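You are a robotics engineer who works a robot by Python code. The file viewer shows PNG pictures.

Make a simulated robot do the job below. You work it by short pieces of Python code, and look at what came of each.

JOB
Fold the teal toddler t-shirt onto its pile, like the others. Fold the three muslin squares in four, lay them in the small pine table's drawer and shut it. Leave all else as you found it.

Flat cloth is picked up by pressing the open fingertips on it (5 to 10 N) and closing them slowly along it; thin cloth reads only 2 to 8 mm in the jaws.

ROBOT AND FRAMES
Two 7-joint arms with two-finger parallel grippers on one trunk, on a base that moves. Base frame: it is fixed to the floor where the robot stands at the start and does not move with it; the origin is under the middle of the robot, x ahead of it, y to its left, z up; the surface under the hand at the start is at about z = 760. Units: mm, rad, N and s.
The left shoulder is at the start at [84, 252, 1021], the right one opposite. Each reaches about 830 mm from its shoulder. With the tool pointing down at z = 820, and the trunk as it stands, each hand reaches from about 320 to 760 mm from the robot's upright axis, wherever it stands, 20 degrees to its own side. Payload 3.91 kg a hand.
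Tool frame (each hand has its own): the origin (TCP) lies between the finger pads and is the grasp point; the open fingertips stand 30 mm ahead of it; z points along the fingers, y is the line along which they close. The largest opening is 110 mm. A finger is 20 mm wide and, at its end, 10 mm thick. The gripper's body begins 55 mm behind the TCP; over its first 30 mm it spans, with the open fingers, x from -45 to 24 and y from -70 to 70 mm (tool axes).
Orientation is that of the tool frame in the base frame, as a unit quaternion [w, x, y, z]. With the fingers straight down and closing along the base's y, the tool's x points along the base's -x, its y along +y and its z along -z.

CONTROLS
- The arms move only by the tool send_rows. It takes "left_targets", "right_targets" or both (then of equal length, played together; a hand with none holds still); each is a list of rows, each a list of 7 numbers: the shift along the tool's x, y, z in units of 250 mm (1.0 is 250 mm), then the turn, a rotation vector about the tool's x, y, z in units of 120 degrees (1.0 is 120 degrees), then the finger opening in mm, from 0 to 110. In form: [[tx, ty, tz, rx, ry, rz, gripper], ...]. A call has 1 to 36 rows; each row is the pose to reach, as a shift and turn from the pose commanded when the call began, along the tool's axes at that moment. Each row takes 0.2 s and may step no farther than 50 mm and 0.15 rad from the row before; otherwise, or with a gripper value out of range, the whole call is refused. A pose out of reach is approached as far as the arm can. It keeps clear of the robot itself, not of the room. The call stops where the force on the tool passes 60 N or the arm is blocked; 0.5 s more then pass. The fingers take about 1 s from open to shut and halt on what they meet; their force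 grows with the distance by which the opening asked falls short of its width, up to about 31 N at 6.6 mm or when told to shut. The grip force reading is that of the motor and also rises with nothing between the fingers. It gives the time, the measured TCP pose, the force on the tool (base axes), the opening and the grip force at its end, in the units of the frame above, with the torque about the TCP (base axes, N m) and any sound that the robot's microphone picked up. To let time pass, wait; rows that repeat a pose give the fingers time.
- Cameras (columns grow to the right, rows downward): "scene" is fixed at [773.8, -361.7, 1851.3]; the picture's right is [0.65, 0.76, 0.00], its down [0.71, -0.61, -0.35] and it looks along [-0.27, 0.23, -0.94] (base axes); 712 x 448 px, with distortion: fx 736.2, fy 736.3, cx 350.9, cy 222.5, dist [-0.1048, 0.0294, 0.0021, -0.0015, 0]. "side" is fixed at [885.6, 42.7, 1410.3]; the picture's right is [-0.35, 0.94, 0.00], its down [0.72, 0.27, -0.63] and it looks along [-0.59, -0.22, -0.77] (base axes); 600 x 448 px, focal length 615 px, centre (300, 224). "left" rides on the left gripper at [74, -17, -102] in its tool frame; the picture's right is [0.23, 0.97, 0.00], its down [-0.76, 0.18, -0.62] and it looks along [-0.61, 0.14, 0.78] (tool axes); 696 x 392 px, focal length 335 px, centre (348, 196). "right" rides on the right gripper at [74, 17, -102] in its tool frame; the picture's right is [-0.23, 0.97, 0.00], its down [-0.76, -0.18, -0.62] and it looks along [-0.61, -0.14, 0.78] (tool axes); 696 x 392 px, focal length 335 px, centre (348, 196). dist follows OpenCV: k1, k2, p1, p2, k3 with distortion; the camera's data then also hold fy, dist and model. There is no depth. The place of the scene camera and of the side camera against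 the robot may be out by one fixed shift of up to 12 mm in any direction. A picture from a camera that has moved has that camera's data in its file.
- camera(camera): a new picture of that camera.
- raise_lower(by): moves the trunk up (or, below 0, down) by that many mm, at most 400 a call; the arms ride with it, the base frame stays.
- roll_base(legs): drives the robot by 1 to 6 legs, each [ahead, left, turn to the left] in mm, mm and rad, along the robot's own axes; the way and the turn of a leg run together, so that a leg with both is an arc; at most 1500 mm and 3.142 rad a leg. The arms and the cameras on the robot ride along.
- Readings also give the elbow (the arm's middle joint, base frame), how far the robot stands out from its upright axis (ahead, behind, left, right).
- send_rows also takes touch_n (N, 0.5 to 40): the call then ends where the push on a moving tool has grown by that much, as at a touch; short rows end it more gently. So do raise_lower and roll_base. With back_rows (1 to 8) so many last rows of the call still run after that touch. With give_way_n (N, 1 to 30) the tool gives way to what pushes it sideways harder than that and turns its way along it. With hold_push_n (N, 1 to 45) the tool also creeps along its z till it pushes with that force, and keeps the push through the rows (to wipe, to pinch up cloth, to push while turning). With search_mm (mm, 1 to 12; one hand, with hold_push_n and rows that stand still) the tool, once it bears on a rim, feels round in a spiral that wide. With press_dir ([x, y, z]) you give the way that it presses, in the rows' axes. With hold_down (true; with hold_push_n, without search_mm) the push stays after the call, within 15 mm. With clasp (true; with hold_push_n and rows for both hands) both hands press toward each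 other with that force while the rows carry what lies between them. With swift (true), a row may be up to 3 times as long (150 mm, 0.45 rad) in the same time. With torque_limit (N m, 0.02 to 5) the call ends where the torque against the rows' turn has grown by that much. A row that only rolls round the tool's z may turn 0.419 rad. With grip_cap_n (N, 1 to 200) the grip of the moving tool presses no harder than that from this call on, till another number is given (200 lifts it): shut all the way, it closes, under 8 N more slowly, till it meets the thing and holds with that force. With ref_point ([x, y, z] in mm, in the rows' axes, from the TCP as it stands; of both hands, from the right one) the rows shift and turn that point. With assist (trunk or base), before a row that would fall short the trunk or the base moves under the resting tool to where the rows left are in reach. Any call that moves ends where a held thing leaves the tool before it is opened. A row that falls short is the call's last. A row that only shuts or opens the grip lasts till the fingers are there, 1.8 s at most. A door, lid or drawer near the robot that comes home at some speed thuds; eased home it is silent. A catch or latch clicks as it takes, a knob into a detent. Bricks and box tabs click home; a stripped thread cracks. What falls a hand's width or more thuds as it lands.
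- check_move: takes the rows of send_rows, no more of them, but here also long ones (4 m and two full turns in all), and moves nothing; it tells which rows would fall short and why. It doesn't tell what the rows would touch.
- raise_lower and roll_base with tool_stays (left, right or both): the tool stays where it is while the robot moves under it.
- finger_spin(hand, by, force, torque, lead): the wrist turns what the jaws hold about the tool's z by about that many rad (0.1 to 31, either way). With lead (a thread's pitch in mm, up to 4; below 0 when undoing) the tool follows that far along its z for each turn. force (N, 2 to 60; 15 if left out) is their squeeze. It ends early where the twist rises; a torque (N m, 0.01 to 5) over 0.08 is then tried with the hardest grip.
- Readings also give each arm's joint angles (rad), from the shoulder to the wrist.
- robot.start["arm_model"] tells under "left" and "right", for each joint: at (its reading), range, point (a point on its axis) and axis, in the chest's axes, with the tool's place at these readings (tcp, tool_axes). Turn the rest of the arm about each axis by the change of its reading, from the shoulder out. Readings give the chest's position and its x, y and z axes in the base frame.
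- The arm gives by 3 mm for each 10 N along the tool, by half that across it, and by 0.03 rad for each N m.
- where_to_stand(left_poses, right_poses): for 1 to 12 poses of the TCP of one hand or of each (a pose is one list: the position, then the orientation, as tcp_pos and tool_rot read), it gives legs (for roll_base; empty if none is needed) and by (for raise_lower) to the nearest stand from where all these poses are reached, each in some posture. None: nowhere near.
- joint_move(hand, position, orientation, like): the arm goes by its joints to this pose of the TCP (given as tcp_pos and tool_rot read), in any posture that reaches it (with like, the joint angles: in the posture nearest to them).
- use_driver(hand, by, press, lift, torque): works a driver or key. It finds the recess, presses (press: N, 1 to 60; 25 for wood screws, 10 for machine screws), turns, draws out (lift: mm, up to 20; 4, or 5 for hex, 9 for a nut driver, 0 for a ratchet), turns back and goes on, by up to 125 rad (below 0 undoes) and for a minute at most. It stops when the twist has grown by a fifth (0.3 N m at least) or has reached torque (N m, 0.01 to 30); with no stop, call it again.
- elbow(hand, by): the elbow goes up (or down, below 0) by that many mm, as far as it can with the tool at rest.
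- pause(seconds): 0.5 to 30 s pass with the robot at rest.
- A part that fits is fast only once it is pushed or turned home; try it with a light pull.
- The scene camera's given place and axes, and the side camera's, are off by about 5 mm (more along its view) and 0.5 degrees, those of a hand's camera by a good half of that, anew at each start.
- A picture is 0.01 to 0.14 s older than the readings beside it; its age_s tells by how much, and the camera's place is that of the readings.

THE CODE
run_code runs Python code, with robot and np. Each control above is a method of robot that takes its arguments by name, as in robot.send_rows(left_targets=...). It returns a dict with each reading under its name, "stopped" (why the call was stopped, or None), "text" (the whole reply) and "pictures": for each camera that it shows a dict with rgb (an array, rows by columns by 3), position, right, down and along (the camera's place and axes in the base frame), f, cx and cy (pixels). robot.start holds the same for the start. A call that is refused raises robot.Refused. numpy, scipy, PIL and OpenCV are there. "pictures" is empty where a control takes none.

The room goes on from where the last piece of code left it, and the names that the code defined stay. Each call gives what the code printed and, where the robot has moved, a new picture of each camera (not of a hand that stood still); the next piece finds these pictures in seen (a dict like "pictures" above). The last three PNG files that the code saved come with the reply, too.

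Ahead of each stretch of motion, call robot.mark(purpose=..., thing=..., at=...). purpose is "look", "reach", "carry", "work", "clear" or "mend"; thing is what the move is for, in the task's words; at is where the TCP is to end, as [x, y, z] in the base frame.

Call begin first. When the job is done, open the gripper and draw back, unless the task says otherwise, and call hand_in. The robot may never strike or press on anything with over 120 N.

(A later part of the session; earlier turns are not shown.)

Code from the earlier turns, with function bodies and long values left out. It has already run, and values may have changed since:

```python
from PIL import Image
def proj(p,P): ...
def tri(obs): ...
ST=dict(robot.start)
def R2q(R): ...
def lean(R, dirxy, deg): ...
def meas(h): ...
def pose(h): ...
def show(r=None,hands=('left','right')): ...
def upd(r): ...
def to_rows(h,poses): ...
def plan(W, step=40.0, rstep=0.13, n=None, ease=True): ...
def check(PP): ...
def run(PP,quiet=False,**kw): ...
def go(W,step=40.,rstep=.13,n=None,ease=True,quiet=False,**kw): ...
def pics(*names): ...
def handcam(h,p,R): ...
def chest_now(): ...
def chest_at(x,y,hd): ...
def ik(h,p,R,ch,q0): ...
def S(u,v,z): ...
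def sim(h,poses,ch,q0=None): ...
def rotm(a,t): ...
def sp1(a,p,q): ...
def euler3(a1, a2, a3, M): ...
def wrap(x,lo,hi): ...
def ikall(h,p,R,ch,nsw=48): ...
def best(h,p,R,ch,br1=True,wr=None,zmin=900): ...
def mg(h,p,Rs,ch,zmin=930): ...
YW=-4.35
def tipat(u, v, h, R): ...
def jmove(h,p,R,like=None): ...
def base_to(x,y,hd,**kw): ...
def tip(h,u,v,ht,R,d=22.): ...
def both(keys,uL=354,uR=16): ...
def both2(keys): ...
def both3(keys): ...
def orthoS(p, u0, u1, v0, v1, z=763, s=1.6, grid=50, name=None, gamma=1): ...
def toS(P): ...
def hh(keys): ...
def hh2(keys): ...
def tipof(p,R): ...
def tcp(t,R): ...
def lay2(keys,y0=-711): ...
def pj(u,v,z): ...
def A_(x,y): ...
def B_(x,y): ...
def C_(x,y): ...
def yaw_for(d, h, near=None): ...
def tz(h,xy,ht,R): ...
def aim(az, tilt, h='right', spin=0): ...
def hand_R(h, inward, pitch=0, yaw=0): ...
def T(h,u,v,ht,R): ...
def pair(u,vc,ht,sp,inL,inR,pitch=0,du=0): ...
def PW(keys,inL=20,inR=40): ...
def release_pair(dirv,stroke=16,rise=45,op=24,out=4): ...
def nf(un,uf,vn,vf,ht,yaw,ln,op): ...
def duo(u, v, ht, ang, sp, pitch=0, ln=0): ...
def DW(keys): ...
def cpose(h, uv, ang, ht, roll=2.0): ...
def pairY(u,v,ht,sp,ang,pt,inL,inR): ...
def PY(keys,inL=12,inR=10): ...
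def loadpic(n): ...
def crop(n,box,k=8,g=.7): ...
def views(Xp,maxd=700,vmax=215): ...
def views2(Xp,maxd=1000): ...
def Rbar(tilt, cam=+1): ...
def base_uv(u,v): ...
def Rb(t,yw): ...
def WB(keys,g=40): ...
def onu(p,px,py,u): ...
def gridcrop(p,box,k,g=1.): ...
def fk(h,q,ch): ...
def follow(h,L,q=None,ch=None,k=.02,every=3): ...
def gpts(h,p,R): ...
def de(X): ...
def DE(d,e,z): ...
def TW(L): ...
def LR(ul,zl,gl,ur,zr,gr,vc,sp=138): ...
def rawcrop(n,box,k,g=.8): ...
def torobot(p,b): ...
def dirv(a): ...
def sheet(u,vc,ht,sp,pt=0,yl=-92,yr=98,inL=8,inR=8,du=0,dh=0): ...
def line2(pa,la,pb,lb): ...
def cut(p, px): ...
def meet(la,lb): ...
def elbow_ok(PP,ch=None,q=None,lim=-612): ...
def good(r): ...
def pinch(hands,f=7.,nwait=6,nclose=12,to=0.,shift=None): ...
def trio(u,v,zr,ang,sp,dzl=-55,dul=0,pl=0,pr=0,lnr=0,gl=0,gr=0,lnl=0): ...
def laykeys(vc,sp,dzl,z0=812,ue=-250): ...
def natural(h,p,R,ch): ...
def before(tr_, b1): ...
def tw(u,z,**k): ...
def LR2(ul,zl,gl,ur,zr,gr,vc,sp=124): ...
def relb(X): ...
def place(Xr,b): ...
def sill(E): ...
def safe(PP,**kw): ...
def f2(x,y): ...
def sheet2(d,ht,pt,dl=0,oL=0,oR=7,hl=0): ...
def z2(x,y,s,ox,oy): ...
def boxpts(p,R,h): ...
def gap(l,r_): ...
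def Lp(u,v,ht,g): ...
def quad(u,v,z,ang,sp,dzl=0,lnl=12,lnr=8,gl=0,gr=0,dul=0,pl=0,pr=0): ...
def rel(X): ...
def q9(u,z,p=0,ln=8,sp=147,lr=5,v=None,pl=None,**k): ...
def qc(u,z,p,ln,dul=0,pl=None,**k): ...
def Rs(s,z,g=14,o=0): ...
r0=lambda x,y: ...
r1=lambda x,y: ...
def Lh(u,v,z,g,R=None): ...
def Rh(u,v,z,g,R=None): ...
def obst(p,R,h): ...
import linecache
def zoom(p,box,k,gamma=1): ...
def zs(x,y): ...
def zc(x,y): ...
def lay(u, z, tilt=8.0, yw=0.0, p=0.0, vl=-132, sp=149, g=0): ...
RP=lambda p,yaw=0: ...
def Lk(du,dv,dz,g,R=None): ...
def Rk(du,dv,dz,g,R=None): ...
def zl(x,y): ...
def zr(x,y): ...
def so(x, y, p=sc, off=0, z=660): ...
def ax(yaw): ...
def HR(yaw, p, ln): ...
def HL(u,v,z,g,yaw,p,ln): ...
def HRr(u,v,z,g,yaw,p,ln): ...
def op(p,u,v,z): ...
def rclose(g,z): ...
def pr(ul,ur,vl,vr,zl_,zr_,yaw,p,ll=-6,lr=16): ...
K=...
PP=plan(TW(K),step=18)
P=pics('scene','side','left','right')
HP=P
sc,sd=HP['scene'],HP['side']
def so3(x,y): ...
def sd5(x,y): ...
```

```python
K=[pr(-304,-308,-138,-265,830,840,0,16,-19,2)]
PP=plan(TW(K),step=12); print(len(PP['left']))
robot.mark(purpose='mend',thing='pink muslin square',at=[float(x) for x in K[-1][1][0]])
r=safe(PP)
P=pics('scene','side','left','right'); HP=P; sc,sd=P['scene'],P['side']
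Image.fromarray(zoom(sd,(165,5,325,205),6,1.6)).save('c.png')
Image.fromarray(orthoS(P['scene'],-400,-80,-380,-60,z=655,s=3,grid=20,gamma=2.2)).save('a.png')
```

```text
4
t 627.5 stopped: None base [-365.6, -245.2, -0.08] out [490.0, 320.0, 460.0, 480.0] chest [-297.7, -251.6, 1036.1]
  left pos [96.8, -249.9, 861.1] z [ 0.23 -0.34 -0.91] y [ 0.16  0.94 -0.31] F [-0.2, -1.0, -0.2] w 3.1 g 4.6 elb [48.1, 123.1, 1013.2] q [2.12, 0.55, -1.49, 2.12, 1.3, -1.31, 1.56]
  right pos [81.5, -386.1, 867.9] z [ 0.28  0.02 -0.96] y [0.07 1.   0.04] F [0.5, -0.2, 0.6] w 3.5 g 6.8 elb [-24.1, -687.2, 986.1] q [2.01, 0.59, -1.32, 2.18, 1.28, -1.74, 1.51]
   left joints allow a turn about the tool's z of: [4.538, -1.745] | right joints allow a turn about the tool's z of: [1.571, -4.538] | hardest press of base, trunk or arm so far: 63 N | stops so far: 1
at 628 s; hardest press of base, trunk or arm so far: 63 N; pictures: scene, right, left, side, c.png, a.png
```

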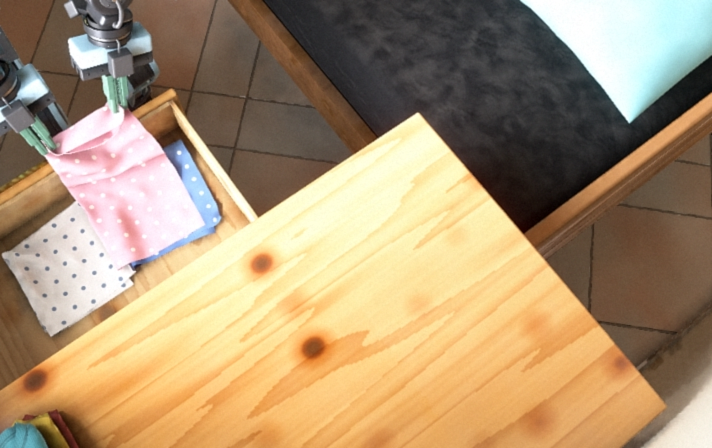

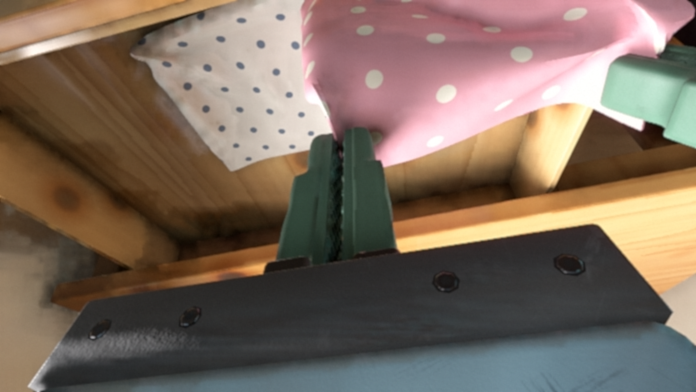

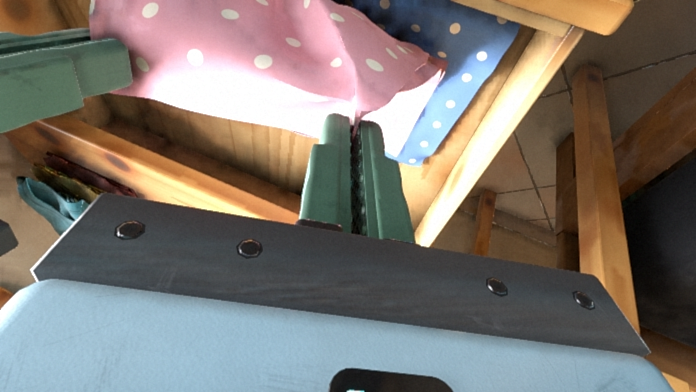

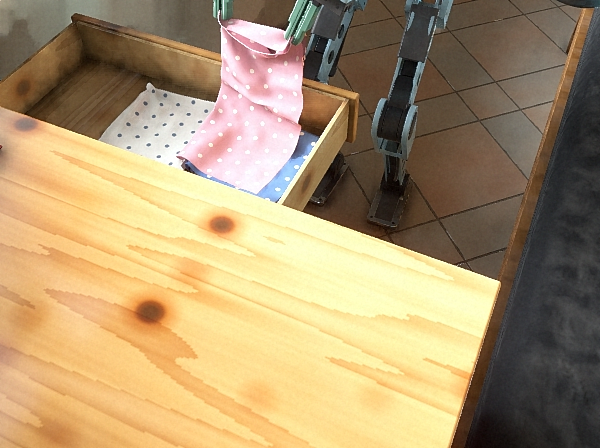

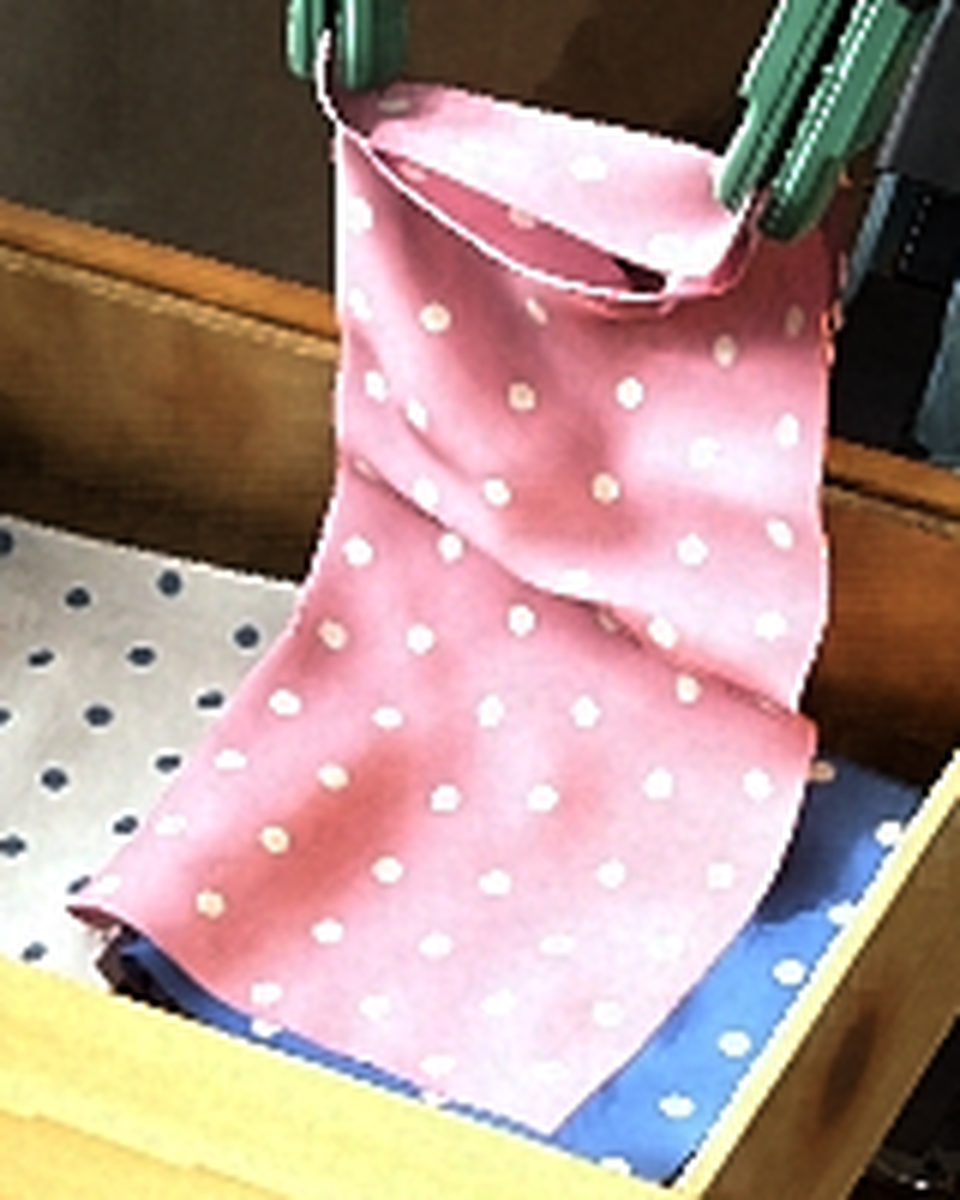

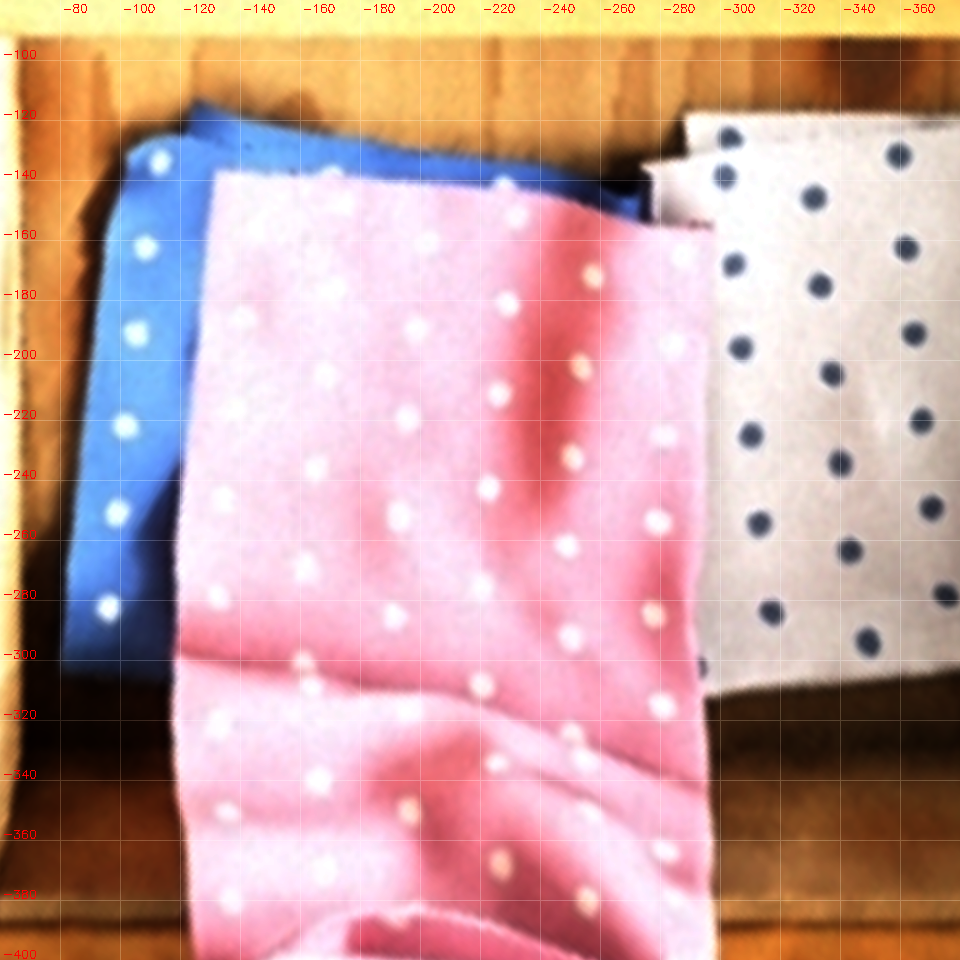

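```python
K=[pr(-275,-284,-138,-264,806,816,-2,15,-18,3),pr(-230,-242,-139,-264,770,780,-5,12,-16,5),pr(-190,-202,-141,-265,722,732,-6,7,-11,10),pr(-165,-177,-142,-265,678,688,-6,3,-7,14)]
PP=plan(TW(K),step=17); print(len(PP['left']),'gap',min(gap(a,b) for a,b in zip(PP['left'],PP['right'])),min(obst(*k[:2],'left')['wall'] for k in PP['left']))
robot.mark(purpose='mend',thing='pink muslin square',at=[float(x) for x in K[-1][1][0]])
r=safe(PP)
P=pics('scene','side','left','right'); HP=P; sc,sd=P['scene'],P['side']
Image.fromarray(zoom(sd,(165,65,325,215),7,1.2)).save('c.png')
Image.fromarray(np.hstack([orthoS(P['left'],-220,-100,-250,-80,z=653,s=4.5,grid=10,gamma=1.),orthoS(P['right'],-220,-100,-340,-170,z=660,s=4.5,grid=10,gamma=.8)])).save('a.png')
```

```text
15 gap 18.461415890797173 30
t 631.3 stopped: None base [-365.7, -245.2, -0.08] out [650.0, 320.0, 350.0, 460.0] chest [-297.9, -251.5, 1036.8]
  left pos [240.6, -270.3, 709.8] z [ 0.03 -0.13 -0.99] y [ 0.18  0.98 -0.12] F [-0.4, -0.7, 0.1] w 3.1 g 4.5 elb [64.1, 6.1, 951.1] q [1.95, 0.19, -1.6, 1.16, 1.44, -1.29, 0.88]
  right pos [217.6, -401.6, 716.2] z [ 0.09  0.23 -0.97] y [0.16 0.96 0.25] F [0.4, -0.1, 0.8] w 3.5 g 7.2 elb [-26.0, -655.9, 910.1] q [1.76, 0.49, -1.32, 1.45, 1.3, -1.34, 1.0]
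   left joints allow a turn about the tool's z of: [3.84, -2.094] | right joints allow a turn about the tool's z of: [2.094, -4.014] | hardest press of base, trunk or arm so far: 63 N | stops so far: 1
at 631 s; hardest press of base, trunk or arm so far: 63 N; pictures: scene, right, left, side, c.png, a.png
```

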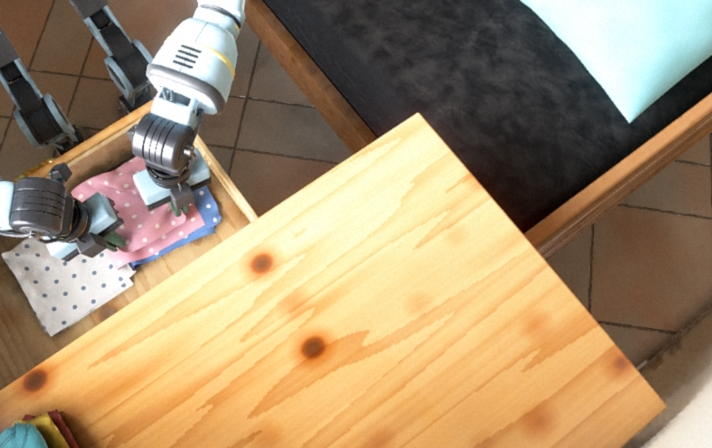

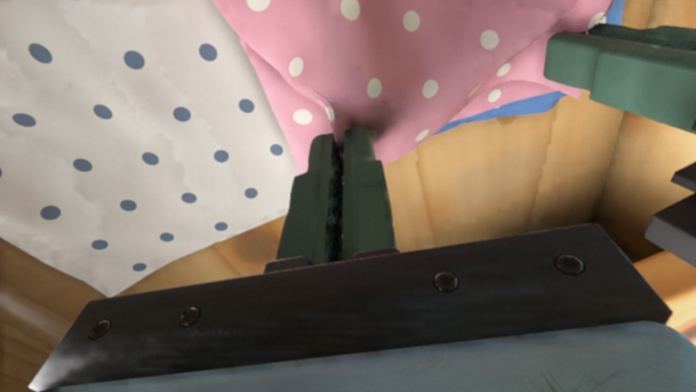

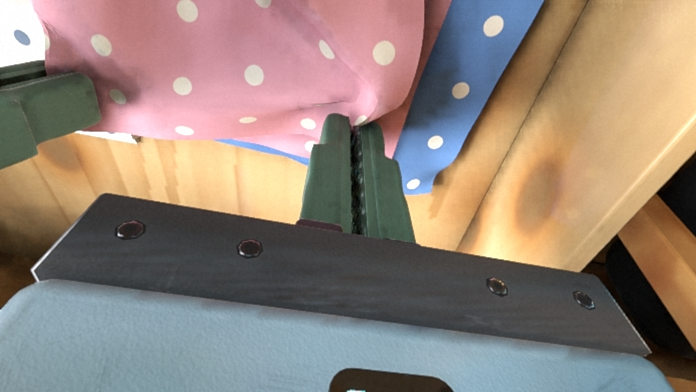

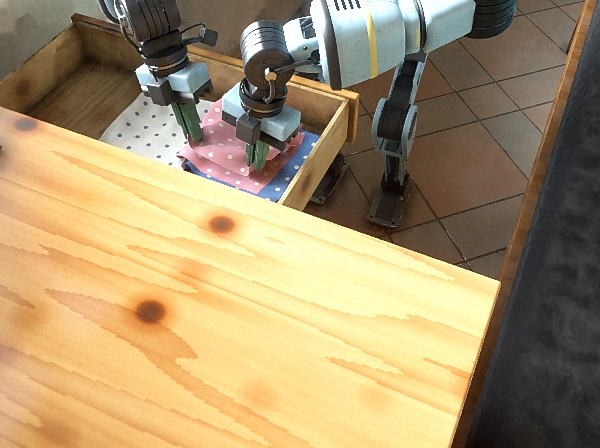

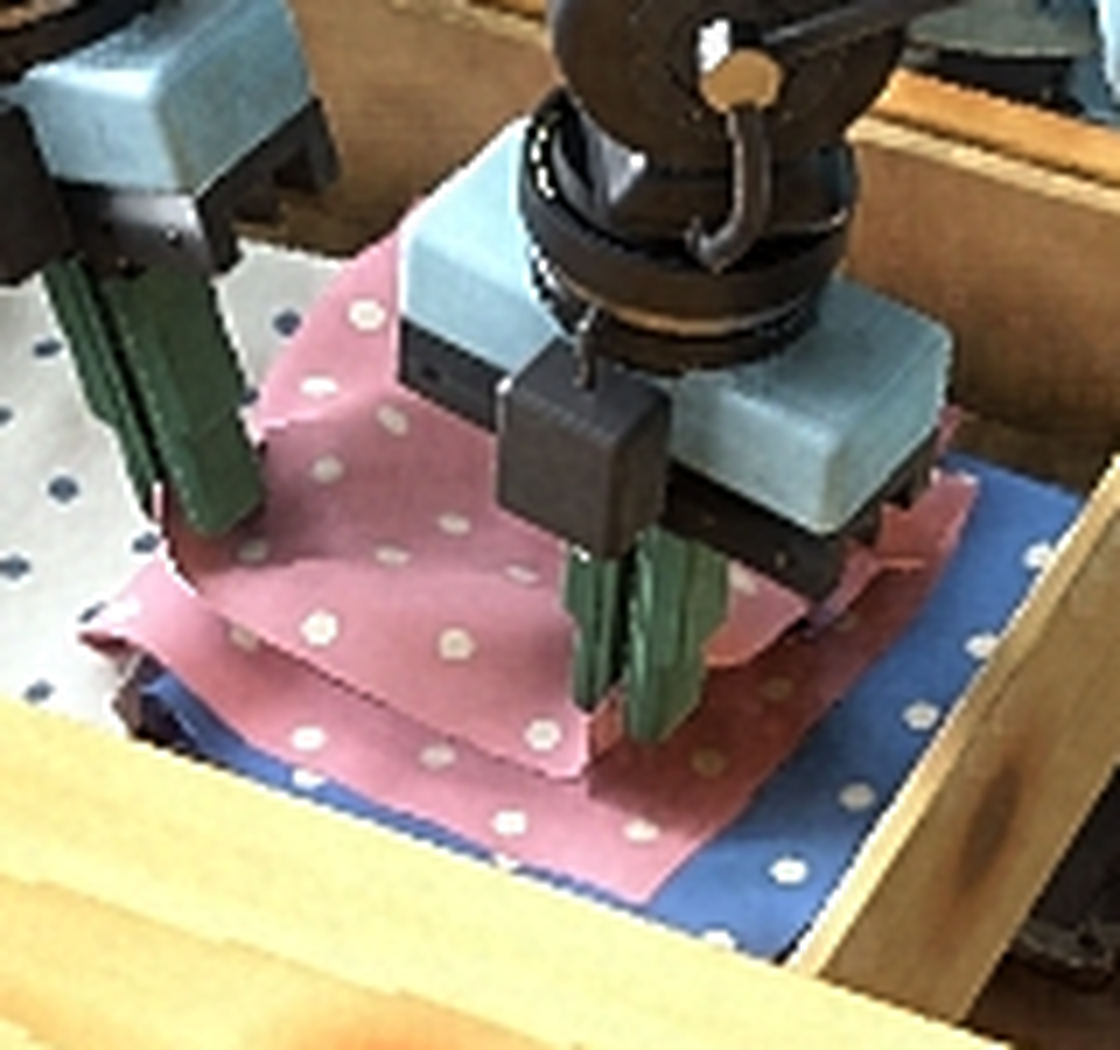

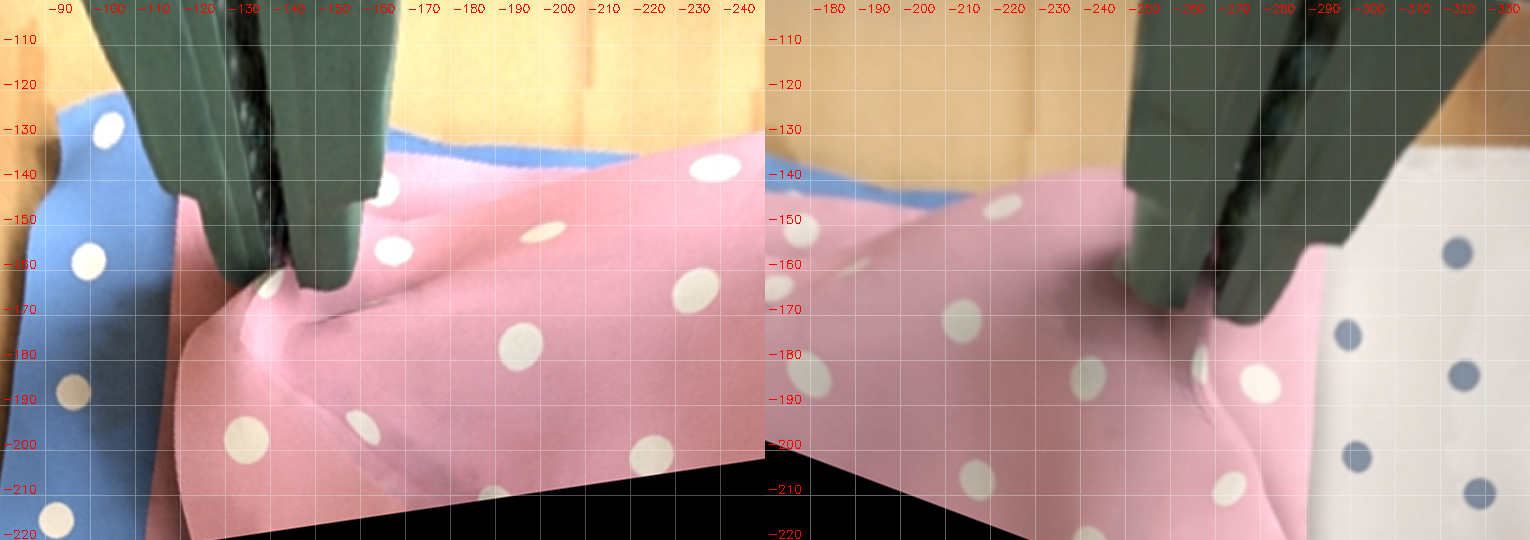

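```python
KL=[HL(-154,-143,668,0,-6,2,-6),HL(-155,-143,656,0,-6,2,-5),HL(-155,-143,653,0,-6,2,-5)]
KR=[HRr(-166,-265,678,0,-6,1,15),HRr(-168,-265,666,0,-6,1,15),HRr(-168,-265,663,0,-6,1,15)]
PP=plan({'left':KL,'right':KR},step=8)
fL=[HL(-154.5,-139,654,12,-6,2,-4),HL(-154,-133.5,655,22,-6,2,-2),HL(-153.5,-128,658,30,-6,2,-1),HL(-154,-124,668,32,-6,2,-1),HL(-158,-121,690,32,-6,3,-2),HL(-166,-114,720,32,-6,4,-3),HL(-180,-100,752,30,-6,5,-3),HL(-200,-80,782,28,-6,6,-3)]
fR=[HRr(-168.4,-269,664,12,-6,1,12),HRr(-169,-275,665,24,-6,1,8),HRr(-169.6,-281,668,34,-6,1,5),HRr(-170,-286,678,36,-6,1,4),HRr(-174,-289,700,36,-6,3,3),HRr(-182,-292,730,32,-6,5,2),HRr(-196,-294,762,28,-6,7,1),HRr(-216,-296,790,24,-6,9,0)]
PP={'left':PP['left']+fL,'right':PP['right']+fR}
print(len(PP['left']),'gap',min(gap(a,b) for a,b in zip(PP['left'],PP['right'])),[obst(*k[:2],'left')['wall'] for k in PP['left']])
n=len(PP['left'])-len(fL)
robot.mark(purpose='mend',thing='pink muslin square',at=[float(x) for x in KR[-1][0]])
r=safe({h:PP[h][:n] for h in PP},quiet=True); print(r['left_contact_force'],r['right_contact_force'])
if good(r):
    robot.mark(purpose='clear',thing='pink muslin square',at=[float(x) for x in fR[-1][0]])
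    r=safe({'left':fL,'right':fR})
P=pics('scene','side','left','right'); HP=P; sc,sd=P['scene'],P['side']
Image.fromarray(zoom(sd,(135,65,335,215),6,1.2)).save('c.png')
Image.fromarray(orthoS(P['scene'],-360,-80,-400,-60,z=658,s=3,grid=20,gamma=1.6)).save('a.png')
```

```text
13 gap 17.08246120089204 [29, 25, 20, 13, 9, 11, 15, 19, 29, 32, 26, 30, 57]
[0.3, -0.8, 1.7] [0.4, -0.2, 1.1]
t 634.9 stopped: None base [-365.7, -245.2, -0.08] out [610.0, 320.0, 420.0, 470.0] chest [-297.7, -251.6, 1035.7]
  left pos [208.3, -207.8, 815.2] z [ 0.09 -0.07 -0.99] y [ 0.18  0.98 -0.05] F [-0.1, -0.8, 0.0] w 27.9 g 0.1 elb [61.0, 85.1, 1014.0] q [2.14, 0.43, -1.59, 1.58, 1.48, -1.44, 1.06]
  right pos [174.7, -423.1, 818.8] z [ 0.15 -0.02 -0.99] y [0.18 0.98 0.  ] F [0.3, -0.4, 0.7] w 24.1 g 0.0 elb [-18.9, -676.9, 973.2] q [1.98, 0.56, -1.37, 1.76, 1.28, -1.65, 1.26]
   left joints allow a turn about the tool's z of: [4.014, -1.92] | right joints allow a turn about the tool's z of: [1.92, -4.189] | hardest press of base, trunk or arm so far: 63 N | stops so far: 1
at 635 s; hardest press of base, trunk or arm so far: 63 N; pictures: scene, right, left, side, c.png, a.png
```

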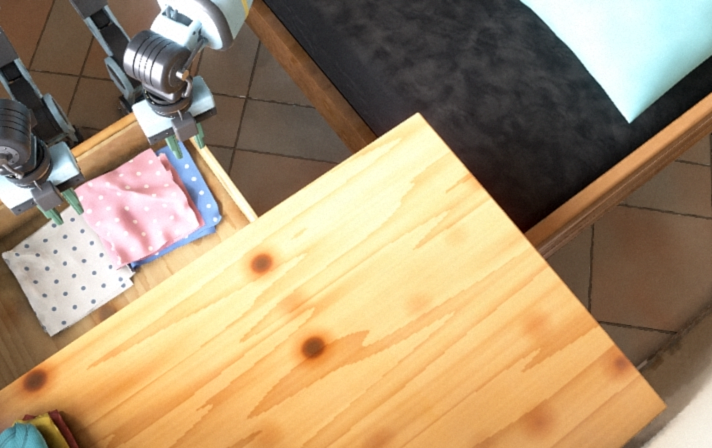

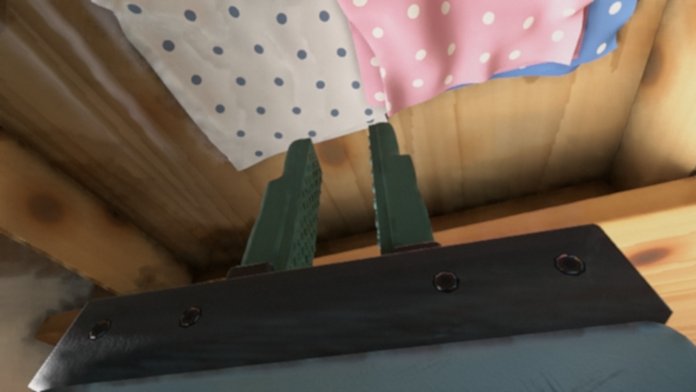

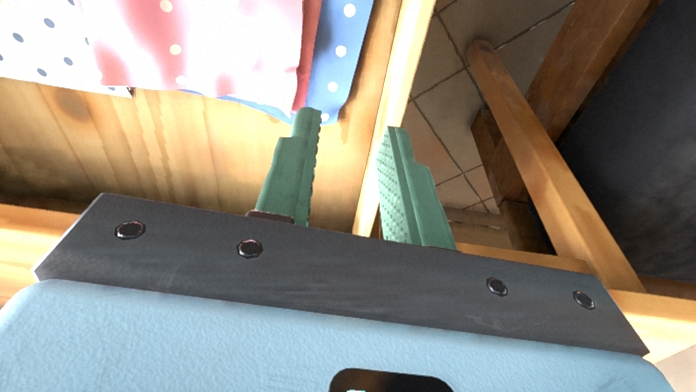

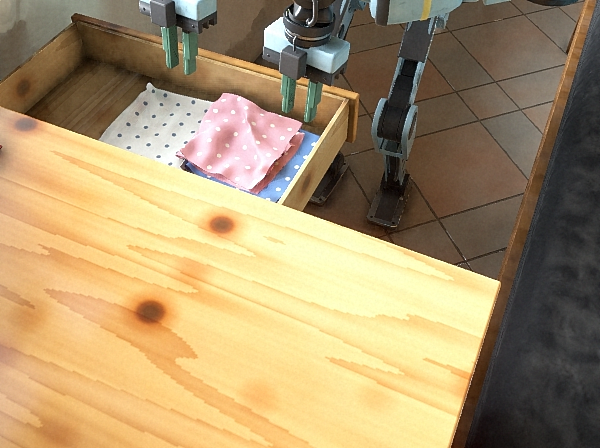

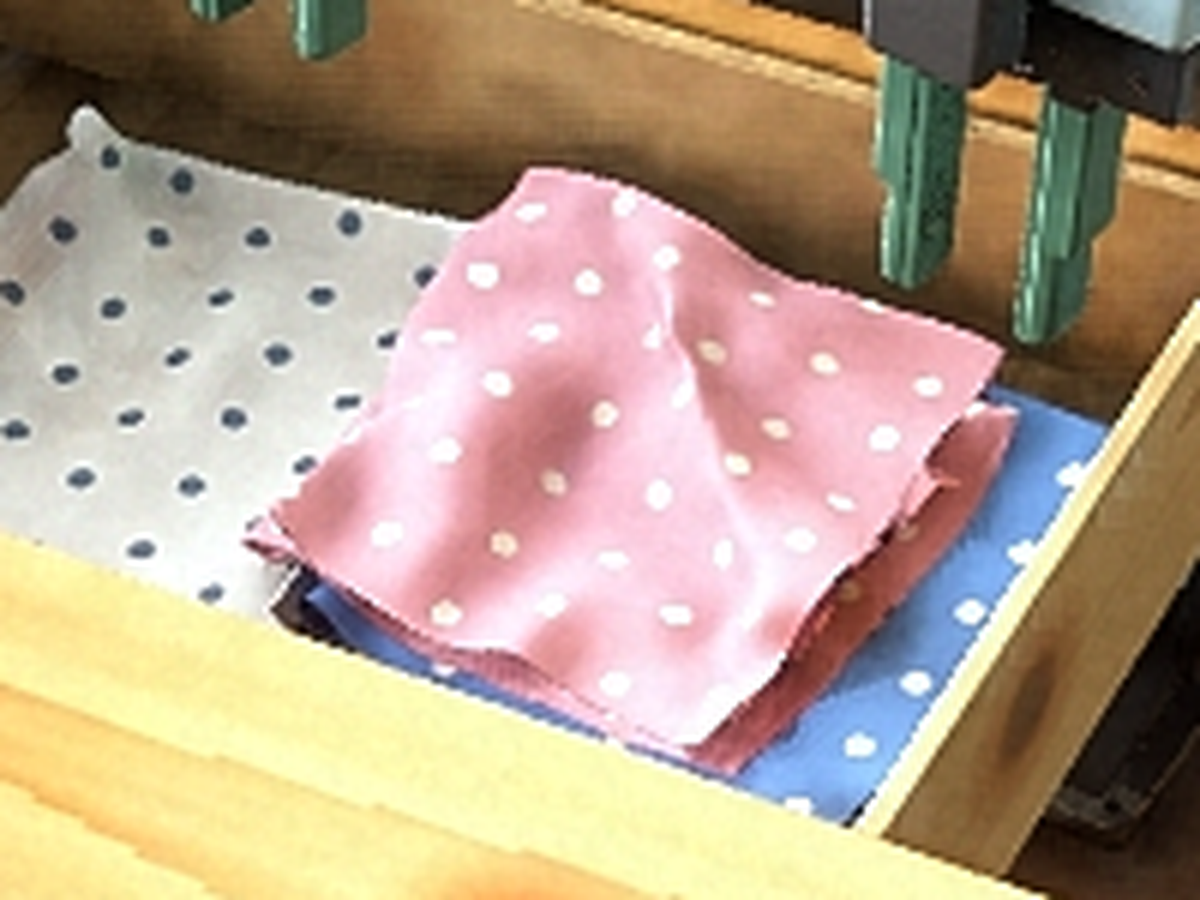

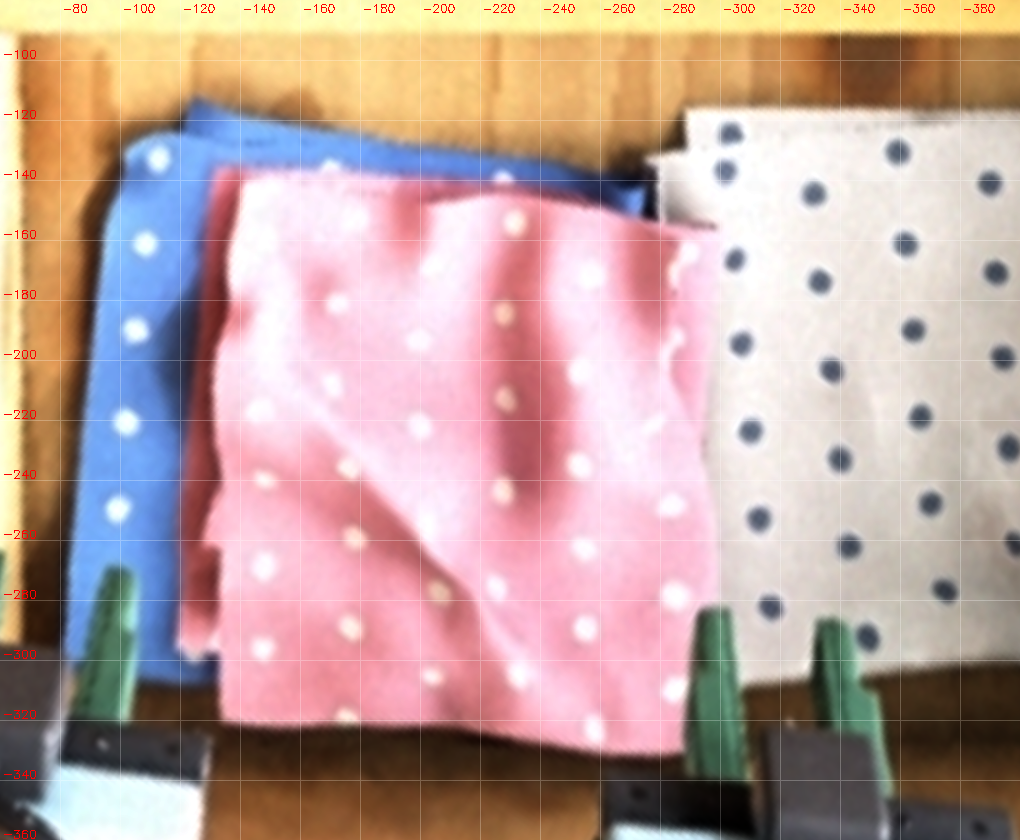

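```python
def so4(x,y): return (sc,*proj(sc,S(-80-y/3,-60-x/3,658))[0])
def sd6(x,y): return (sd,*z2(x,y,6,135,65))
L=[('a5',(262,648),(929,385)),('a4',(263,566),(885,438)),('a3',(265,479),(841,501)),('a2',(259,411),(801,540)),
('b6',(350,628),(824,363)),('b5',(355,538),(776,428)),('b4',(349,467),(737,464)),('b3',(332,384),(723,552)),('b2',(337,303),(676,614)),('b1',(353,218),(616,684)),
('c6',(432,676),(762,298)),('c5',(440,593),(712,350)),('c4',(428,525),(683,396)),('c3',(420,426),(658,494)),('c2',(418,340),(612,558)),('c1',(432,266),(551,604)),
('d6',(520,675),(665,257)),('d5',(497,587),(654,336)),('d4',(502,491),(604,413)),('d3',(505,399),(553,483)),('d2',(504,313),(504,544)),('d1',(515,222),(446,612)),
('e6',(594,728),(624,204)),('e5',(586,628),(588,282)),('e4',(584,548),(544,331)),('e3',(580,465),(498,383)),('e2',(580,372),(447,450)),('e1',(592,275),(386,533)),
('f6',(674,689),(531,210)),('f5',(675,596),(483,274)),('f4',(671,505),(437,336)),
('blue1',(145,243),(860,745)),('blue2',(135,330),(916,682)),('blue3',(126,422),(969,611)),('white1',(735,259),(255,523)),('w2',(820,281),(142,549)),('w3',(832,370),(191,486)),('w4',(840,459),(232,418)),('w5',(849,546),(277,354)),('w6',(867,637),(321,295)),
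('foldL',(222,720),(1003,350)),('cornerL',(243,178),(690,745))]
for k,a,b in L:
    X,e=tri([so4(*a),sd6(*b)]); print(k,toS(X).round(),round(float(np.abs(e).max()),1),end=' | ')
Image.fromarray(orthoS(sc,-360,-80,-500,-60,z=650,s=3,grid=50,gamma=2.2)).save('a.png')
Image.fromarray(np.vstack([zoom(HP['left'],(0,0,400,140),4,2.5),zoom(HP['right'],(260,0,660,140),4,1.3)])).save('b.png')
```

```text
a5 [-296. -146.  662.] 1.0 | a4 [-267. -147.  664.] 0.9 | a3 [-239. -147.  663.] 1.0 | a2 [-211. -146.  672.] 0.8 | b6 [-285. -176.  668.] 0.9 | b5 [-257. -178.  665.] 0.8 | b4 [-229. -176.  675.] 1.0 | b3 [-208. -170.  661.] 0.8 | b2 [-182. -172.  658.] 0.7 | b1 [-156. -177.  652.] 0.5 | c6 [-298. -203.  674.] 0.9 | c5 [-270. -206.  674.] 0.9 | c4 [-246. -202.  677.] 0.7 | c3 [-223. -199.  659.] 0.8 | c2 [-194. -199.  659.] 0.7 | c1 [-167. -203.  663.] 0.6 | d6 [-291. -232.  684.] 0.8 | d5 [-269. -224.  674.] 1.0 | d4 [-241. -226.  665.] 0.7 | d3 [-212. -228.  662.] 0.5 | d2 [-183. -227.  663.] 0.5 | d1 [-155. -231.  659.] 0.7 | e6 [-310. -256.  683.] 0.9 | e5 [-282. -254.  674.] 0.9 | e4 [-254. -253.  677.] 0.8 | e3 [-225. -251.  681.] 0.8 | e2 [-195. -251.  680.] 0.8 | e1 [-167. -256.  669.] 0.4 | f6 [-299. -282.  680.] 0.8 | f5 [-270. -283.  676.] 0.7 | f4 [-240. -282.  676.] 0.7 | blue1 [-167. -107.  647.] 0.9 | blue2 [-197. -103.  646.] 0.8 | blue3 [-226. -100.  649.] 0.8 | white1 [-170. -305.  651.] 0.4 | w2 [-175. -341.  631.] 6.3 | w3 [-208. -346.  627.] 6.0 | w4 [-236. -348.  631.] 6.1 | w5 [-266. -351.  631.] 5.6 | w6 [-301. -358.  625.] 5.2 | foldL [-320. -133.  661.] 1.0 | cornerL [-137. -141.  663.] 0.2 |
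at 635 s; hardest press of base, trunk or arm so far: 63 N; pictures: a.png, b.png
```

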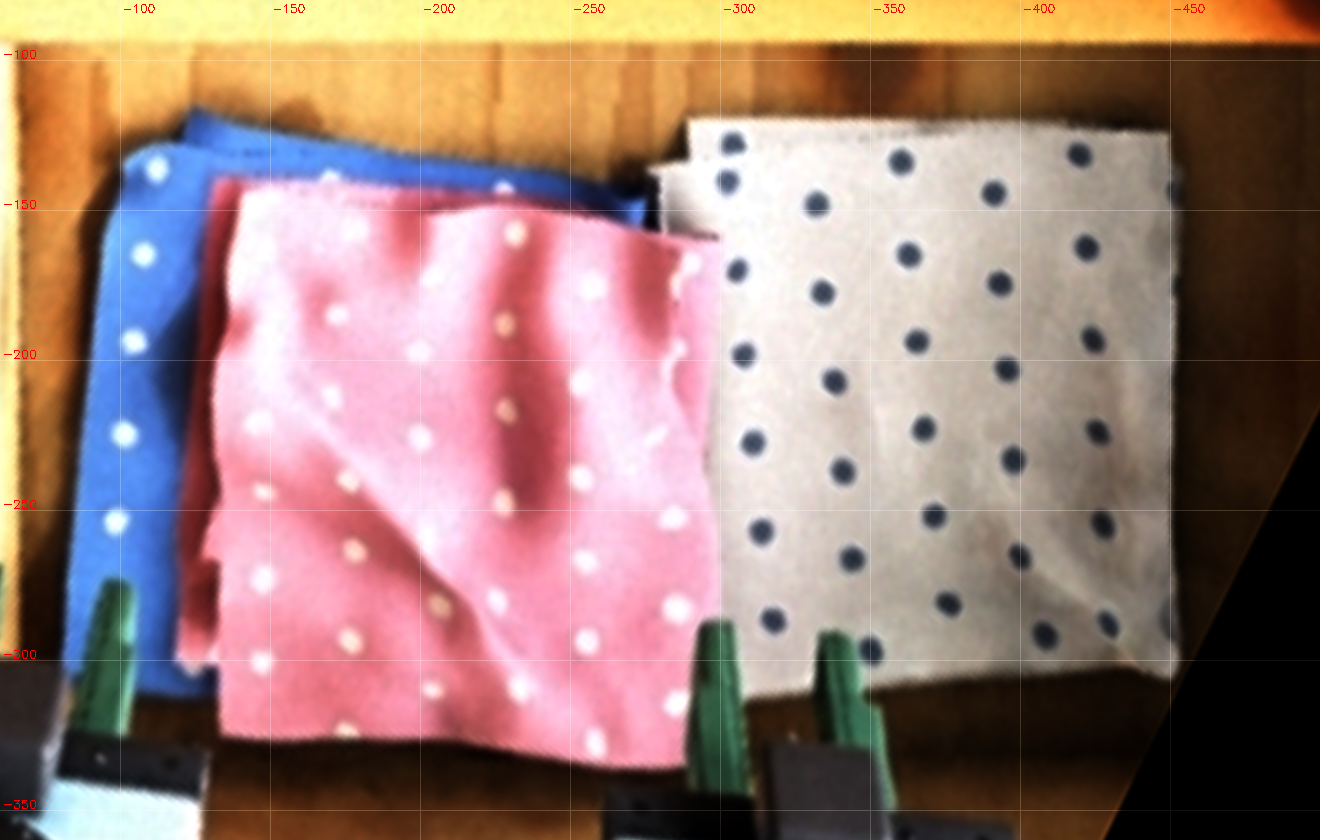

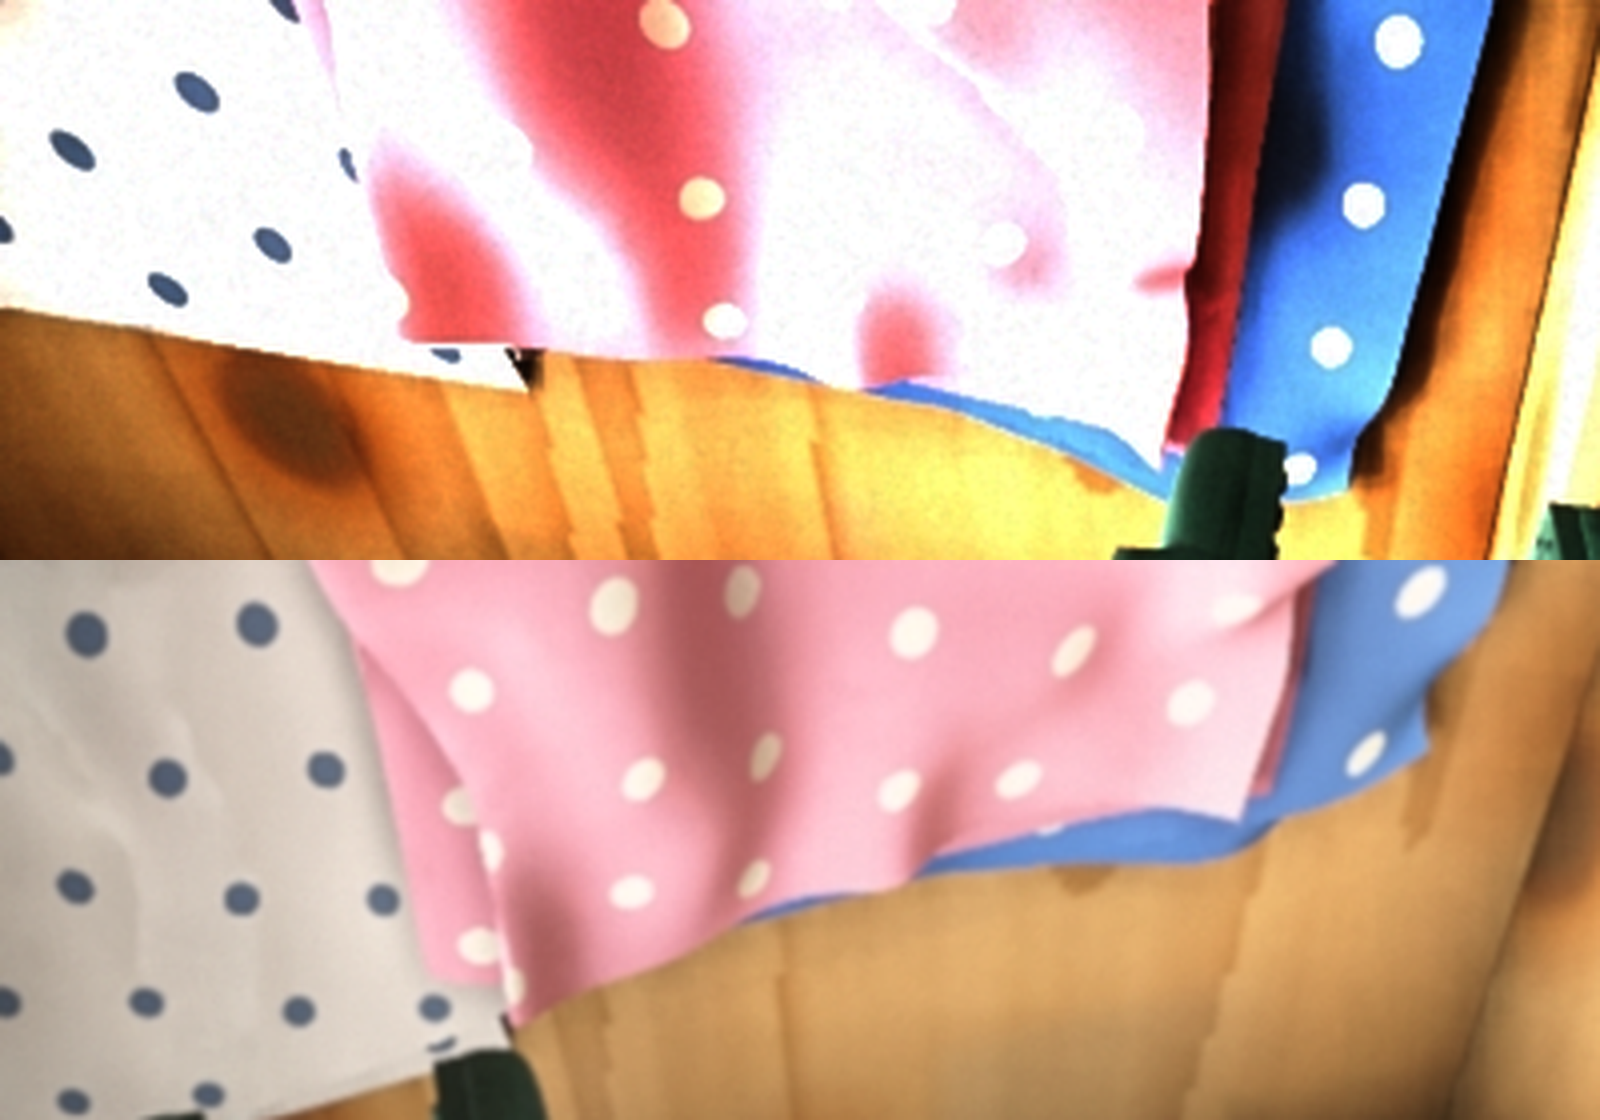

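```python
for bu,bv,hd in[(-770,-160,0),(-780,-100,0),(-780,-70,0),(-780,-90,-10),(-790,-50,-25),(-780,-110,-8)]:
    ch=chest_at(*base_uv(bu,bv),YW+hd); print(bu,bv,hd)
    out=[]
    for u,z,p in((-425,780,10),(-425,668,10),(-260,668,20),(-82,668,32)):
        k=HRr(u,-340,z,20,0,p,0); out.append(natural('right',k[0],k[1],ch))
    print('   ',out)
Q=pics('scene','side','left')
print(ST['robot x, y, heading'],ST['stands out'])
```

```text
-770 -160 0
    [None, (0.05, 0.87, [-479, -648, 905]), (0.47, 0.77, [-440, -623, 938]), (0.94, 0.55, [-403, -561, 922])]
-780 -100 0
    [None, (0.05, 1.09, [-532, -634, 946]), (0.48, 0.93, [-487, -601, 939]), (0.92, 0.66, [-424, -531, 944])]
-780 -70 0
    [None, (0.05, 1.21, [-567, -623, 951]), (0.48, 1.0, [-508, -587, 939]), (0.95, 0.71, [-435, -517, 943])]
-780 -90 -10
    [(0.08, 0.91, [-559, -633, 994]), (0.19, 0.89, [-580, -625, 911]), (0.65, 0.69, [-513, -584, 938]), (0.77, 0.37, [-455, -497, 923])]
-790 -50 -25
    [(0.36, 0.65, [-638, -595, 1000]), (0.46, 0.63, [-652, -583, 914]), (0.75, 0.35, [-573, -525, 940]), None]
-780 -110 -8
    [(0.05, 0.89, [-533, -641, 995]), (0.16, 0.87, [-556, -633, 910]), (0.62, 0.69, [-497, -595, 938]), (0.8, 0.4, [-445, -513, 923])]
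[-365.7, -245.2, -0.08] [610.0, 320.0, 420.0, 470.0]
at 635 s; hardest press of base, trunk or arm so far: 63 N; pictures: none, as the robot has not moved
```

```python
for bu,bv,hd in[(-780,-70,-18),(-775,-60,-22),(-770,-50,-25),(-785,-80,-20),(-760,-40,-25),(-790,-90,-22)]:
    ch=chest_at(*base_uv(bu,bv),YW+hd); print(bu,bv,hd)
    for ln in (0,-8):
        out=[]
        for u,z,p in((-420,760,4),(-420,668,4),(-260,668,20),(-82,668,38)):
            k=HRr(u,-335,z,20,0,p,ln); out.append(natural('right',k[0],k[1],ch))
        print('   ',ln,out)
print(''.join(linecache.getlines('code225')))
```

```text
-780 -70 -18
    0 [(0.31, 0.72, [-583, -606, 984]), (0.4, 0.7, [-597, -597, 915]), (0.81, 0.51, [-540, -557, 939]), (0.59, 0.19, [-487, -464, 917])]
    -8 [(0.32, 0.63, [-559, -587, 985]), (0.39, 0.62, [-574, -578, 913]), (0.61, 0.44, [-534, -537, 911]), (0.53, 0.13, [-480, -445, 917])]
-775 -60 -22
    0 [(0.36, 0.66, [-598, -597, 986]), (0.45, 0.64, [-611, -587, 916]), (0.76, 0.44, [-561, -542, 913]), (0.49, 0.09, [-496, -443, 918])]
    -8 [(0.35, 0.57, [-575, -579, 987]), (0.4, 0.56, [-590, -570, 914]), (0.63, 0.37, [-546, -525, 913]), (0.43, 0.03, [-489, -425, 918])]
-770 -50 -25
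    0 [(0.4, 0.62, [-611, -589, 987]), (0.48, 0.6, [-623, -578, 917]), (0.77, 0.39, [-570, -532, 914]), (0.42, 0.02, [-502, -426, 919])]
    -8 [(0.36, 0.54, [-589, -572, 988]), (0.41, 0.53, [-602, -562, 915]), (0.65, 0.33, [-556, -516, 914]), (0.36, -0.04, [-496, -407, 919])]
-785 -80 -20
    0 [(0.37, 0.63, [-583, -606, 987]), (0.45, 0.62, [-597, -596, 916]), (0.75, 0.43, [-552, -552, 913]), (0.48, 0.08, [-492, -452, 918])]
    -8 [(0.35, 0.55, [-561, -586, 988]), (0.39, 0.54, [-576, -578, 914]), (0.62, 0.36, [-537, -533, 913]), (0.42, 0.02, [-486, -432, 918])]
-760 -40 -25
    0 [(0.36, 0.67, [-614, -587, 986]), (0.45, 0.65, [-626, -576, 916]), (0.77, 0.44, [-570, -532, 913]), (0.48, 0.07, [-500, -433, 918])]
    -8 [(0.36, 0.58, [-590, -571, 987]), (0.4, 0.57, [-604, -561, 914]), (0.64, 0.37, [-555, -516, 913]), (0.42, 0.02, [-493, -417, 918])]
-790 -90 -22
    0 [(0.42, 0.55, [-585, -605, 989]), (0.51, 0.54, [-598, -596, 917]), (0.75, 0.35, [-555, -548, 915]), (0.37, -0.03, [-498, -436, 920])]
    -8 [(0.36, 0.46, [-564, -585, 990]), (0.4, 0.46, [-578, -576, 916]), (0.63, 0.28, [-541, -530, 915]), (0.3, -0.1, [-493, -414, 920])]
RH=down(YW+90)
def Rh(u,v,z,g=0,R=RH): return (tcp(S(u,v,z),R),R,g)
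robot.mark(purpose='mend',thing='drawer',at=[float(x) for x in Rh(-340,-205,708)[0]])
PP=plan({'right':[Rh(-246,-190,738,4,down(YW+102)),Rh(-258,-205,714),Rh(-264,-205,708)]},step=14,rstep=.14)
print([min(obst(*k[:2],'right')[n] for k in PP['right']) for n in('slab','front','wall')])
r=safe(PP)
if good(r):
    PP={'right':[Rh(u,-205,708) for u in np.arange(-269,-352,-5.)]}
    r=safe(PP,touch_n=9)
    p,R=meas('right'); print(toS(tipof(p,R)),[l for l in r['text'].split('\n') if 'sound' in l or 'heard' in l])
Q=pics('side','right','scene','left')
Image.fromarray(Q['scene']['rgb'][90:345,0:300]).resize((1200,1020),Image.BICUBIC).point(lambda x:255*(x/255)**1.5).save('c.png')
at 635 s; hardest press of base, trunk or arm so far: 63 N; pictures: none, as the robot has not moved
```

```python
W={'left':[HL(-270,-10,845,30,0,6,0),HL(-335,70,871,40,10,6,0)],'right':[HRr(-210,-266,735,10,0,4,0),HRr(-207,-251,676,5,0,2,0)]}
PP=plan(W,step=26); print(len(PP['left']),min(gap(a,b) for a,b in zip(PP['left'],PP['right'])))
robot.mark(purpose='work',thing='pink muslin square',at=[float(x) for x in HRr(-207,-251,654,5,0,2,0)[0]])
r=safe(PP,quiet=True)
if good(r):
    r=safe({'right':[HRr(-207,-251,z,5,0,2,0) for z in np.arange(672,645,-4.)]},touch_n=4)
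    print(toS(tipof(*meas('right'))).round(1))
    r=safe(plan({'right':[HRr(-208,-251,680,8,0,2,0),HRr(-240,-253,706,20,0,1,0),HRr(-285,-255,704,28,0,0,0),HRr(-296,-255,684,28,0,0,0)]},step=20),quiet=True)
P=pics('scene','side','left','right'); HP=P; sc,sd=P['scene'],P['side']
Image.fromarray(zoom(sd,(135,65,335,215),6,1.2)).save('c.png')
Image.fromarray(orthoS(P['scene'],-360,-80,-400,-60,z=658,s=3,grid=20,gamma=1.6)).save('a.png')
```

```text
10 82.81022737418617
t 639.7 stopped: None base [-365.7, -245.2, -0.08] out [610.0, 320.0, 570.0, 410.0] chest [-298.2, -251.6, 1036.9]
  right pos [190.2, -379.0, 678.2] z [ 0.03  0.   -1.  ] y [0.07 1.   0.  ] F [0.6, 0.2, 2.1] w 3.9 g 0.0 elb [-8.9, -616.9, 908.0] q [1.79, 0.36, -1.48, 1.42, 1.2, -1.45, 1.06]
   right joints allow a turn about the tool's z of: [2.793, -4.014] | hardest press of base, trunk or arm so far: 63 N | stops so far: 1
[-207.3 -250.9  648.2]
at 642 s; hardest press of base, trunk or arm so far: 63 N; pictures: scene, right, left, side, c.png, a.png
```

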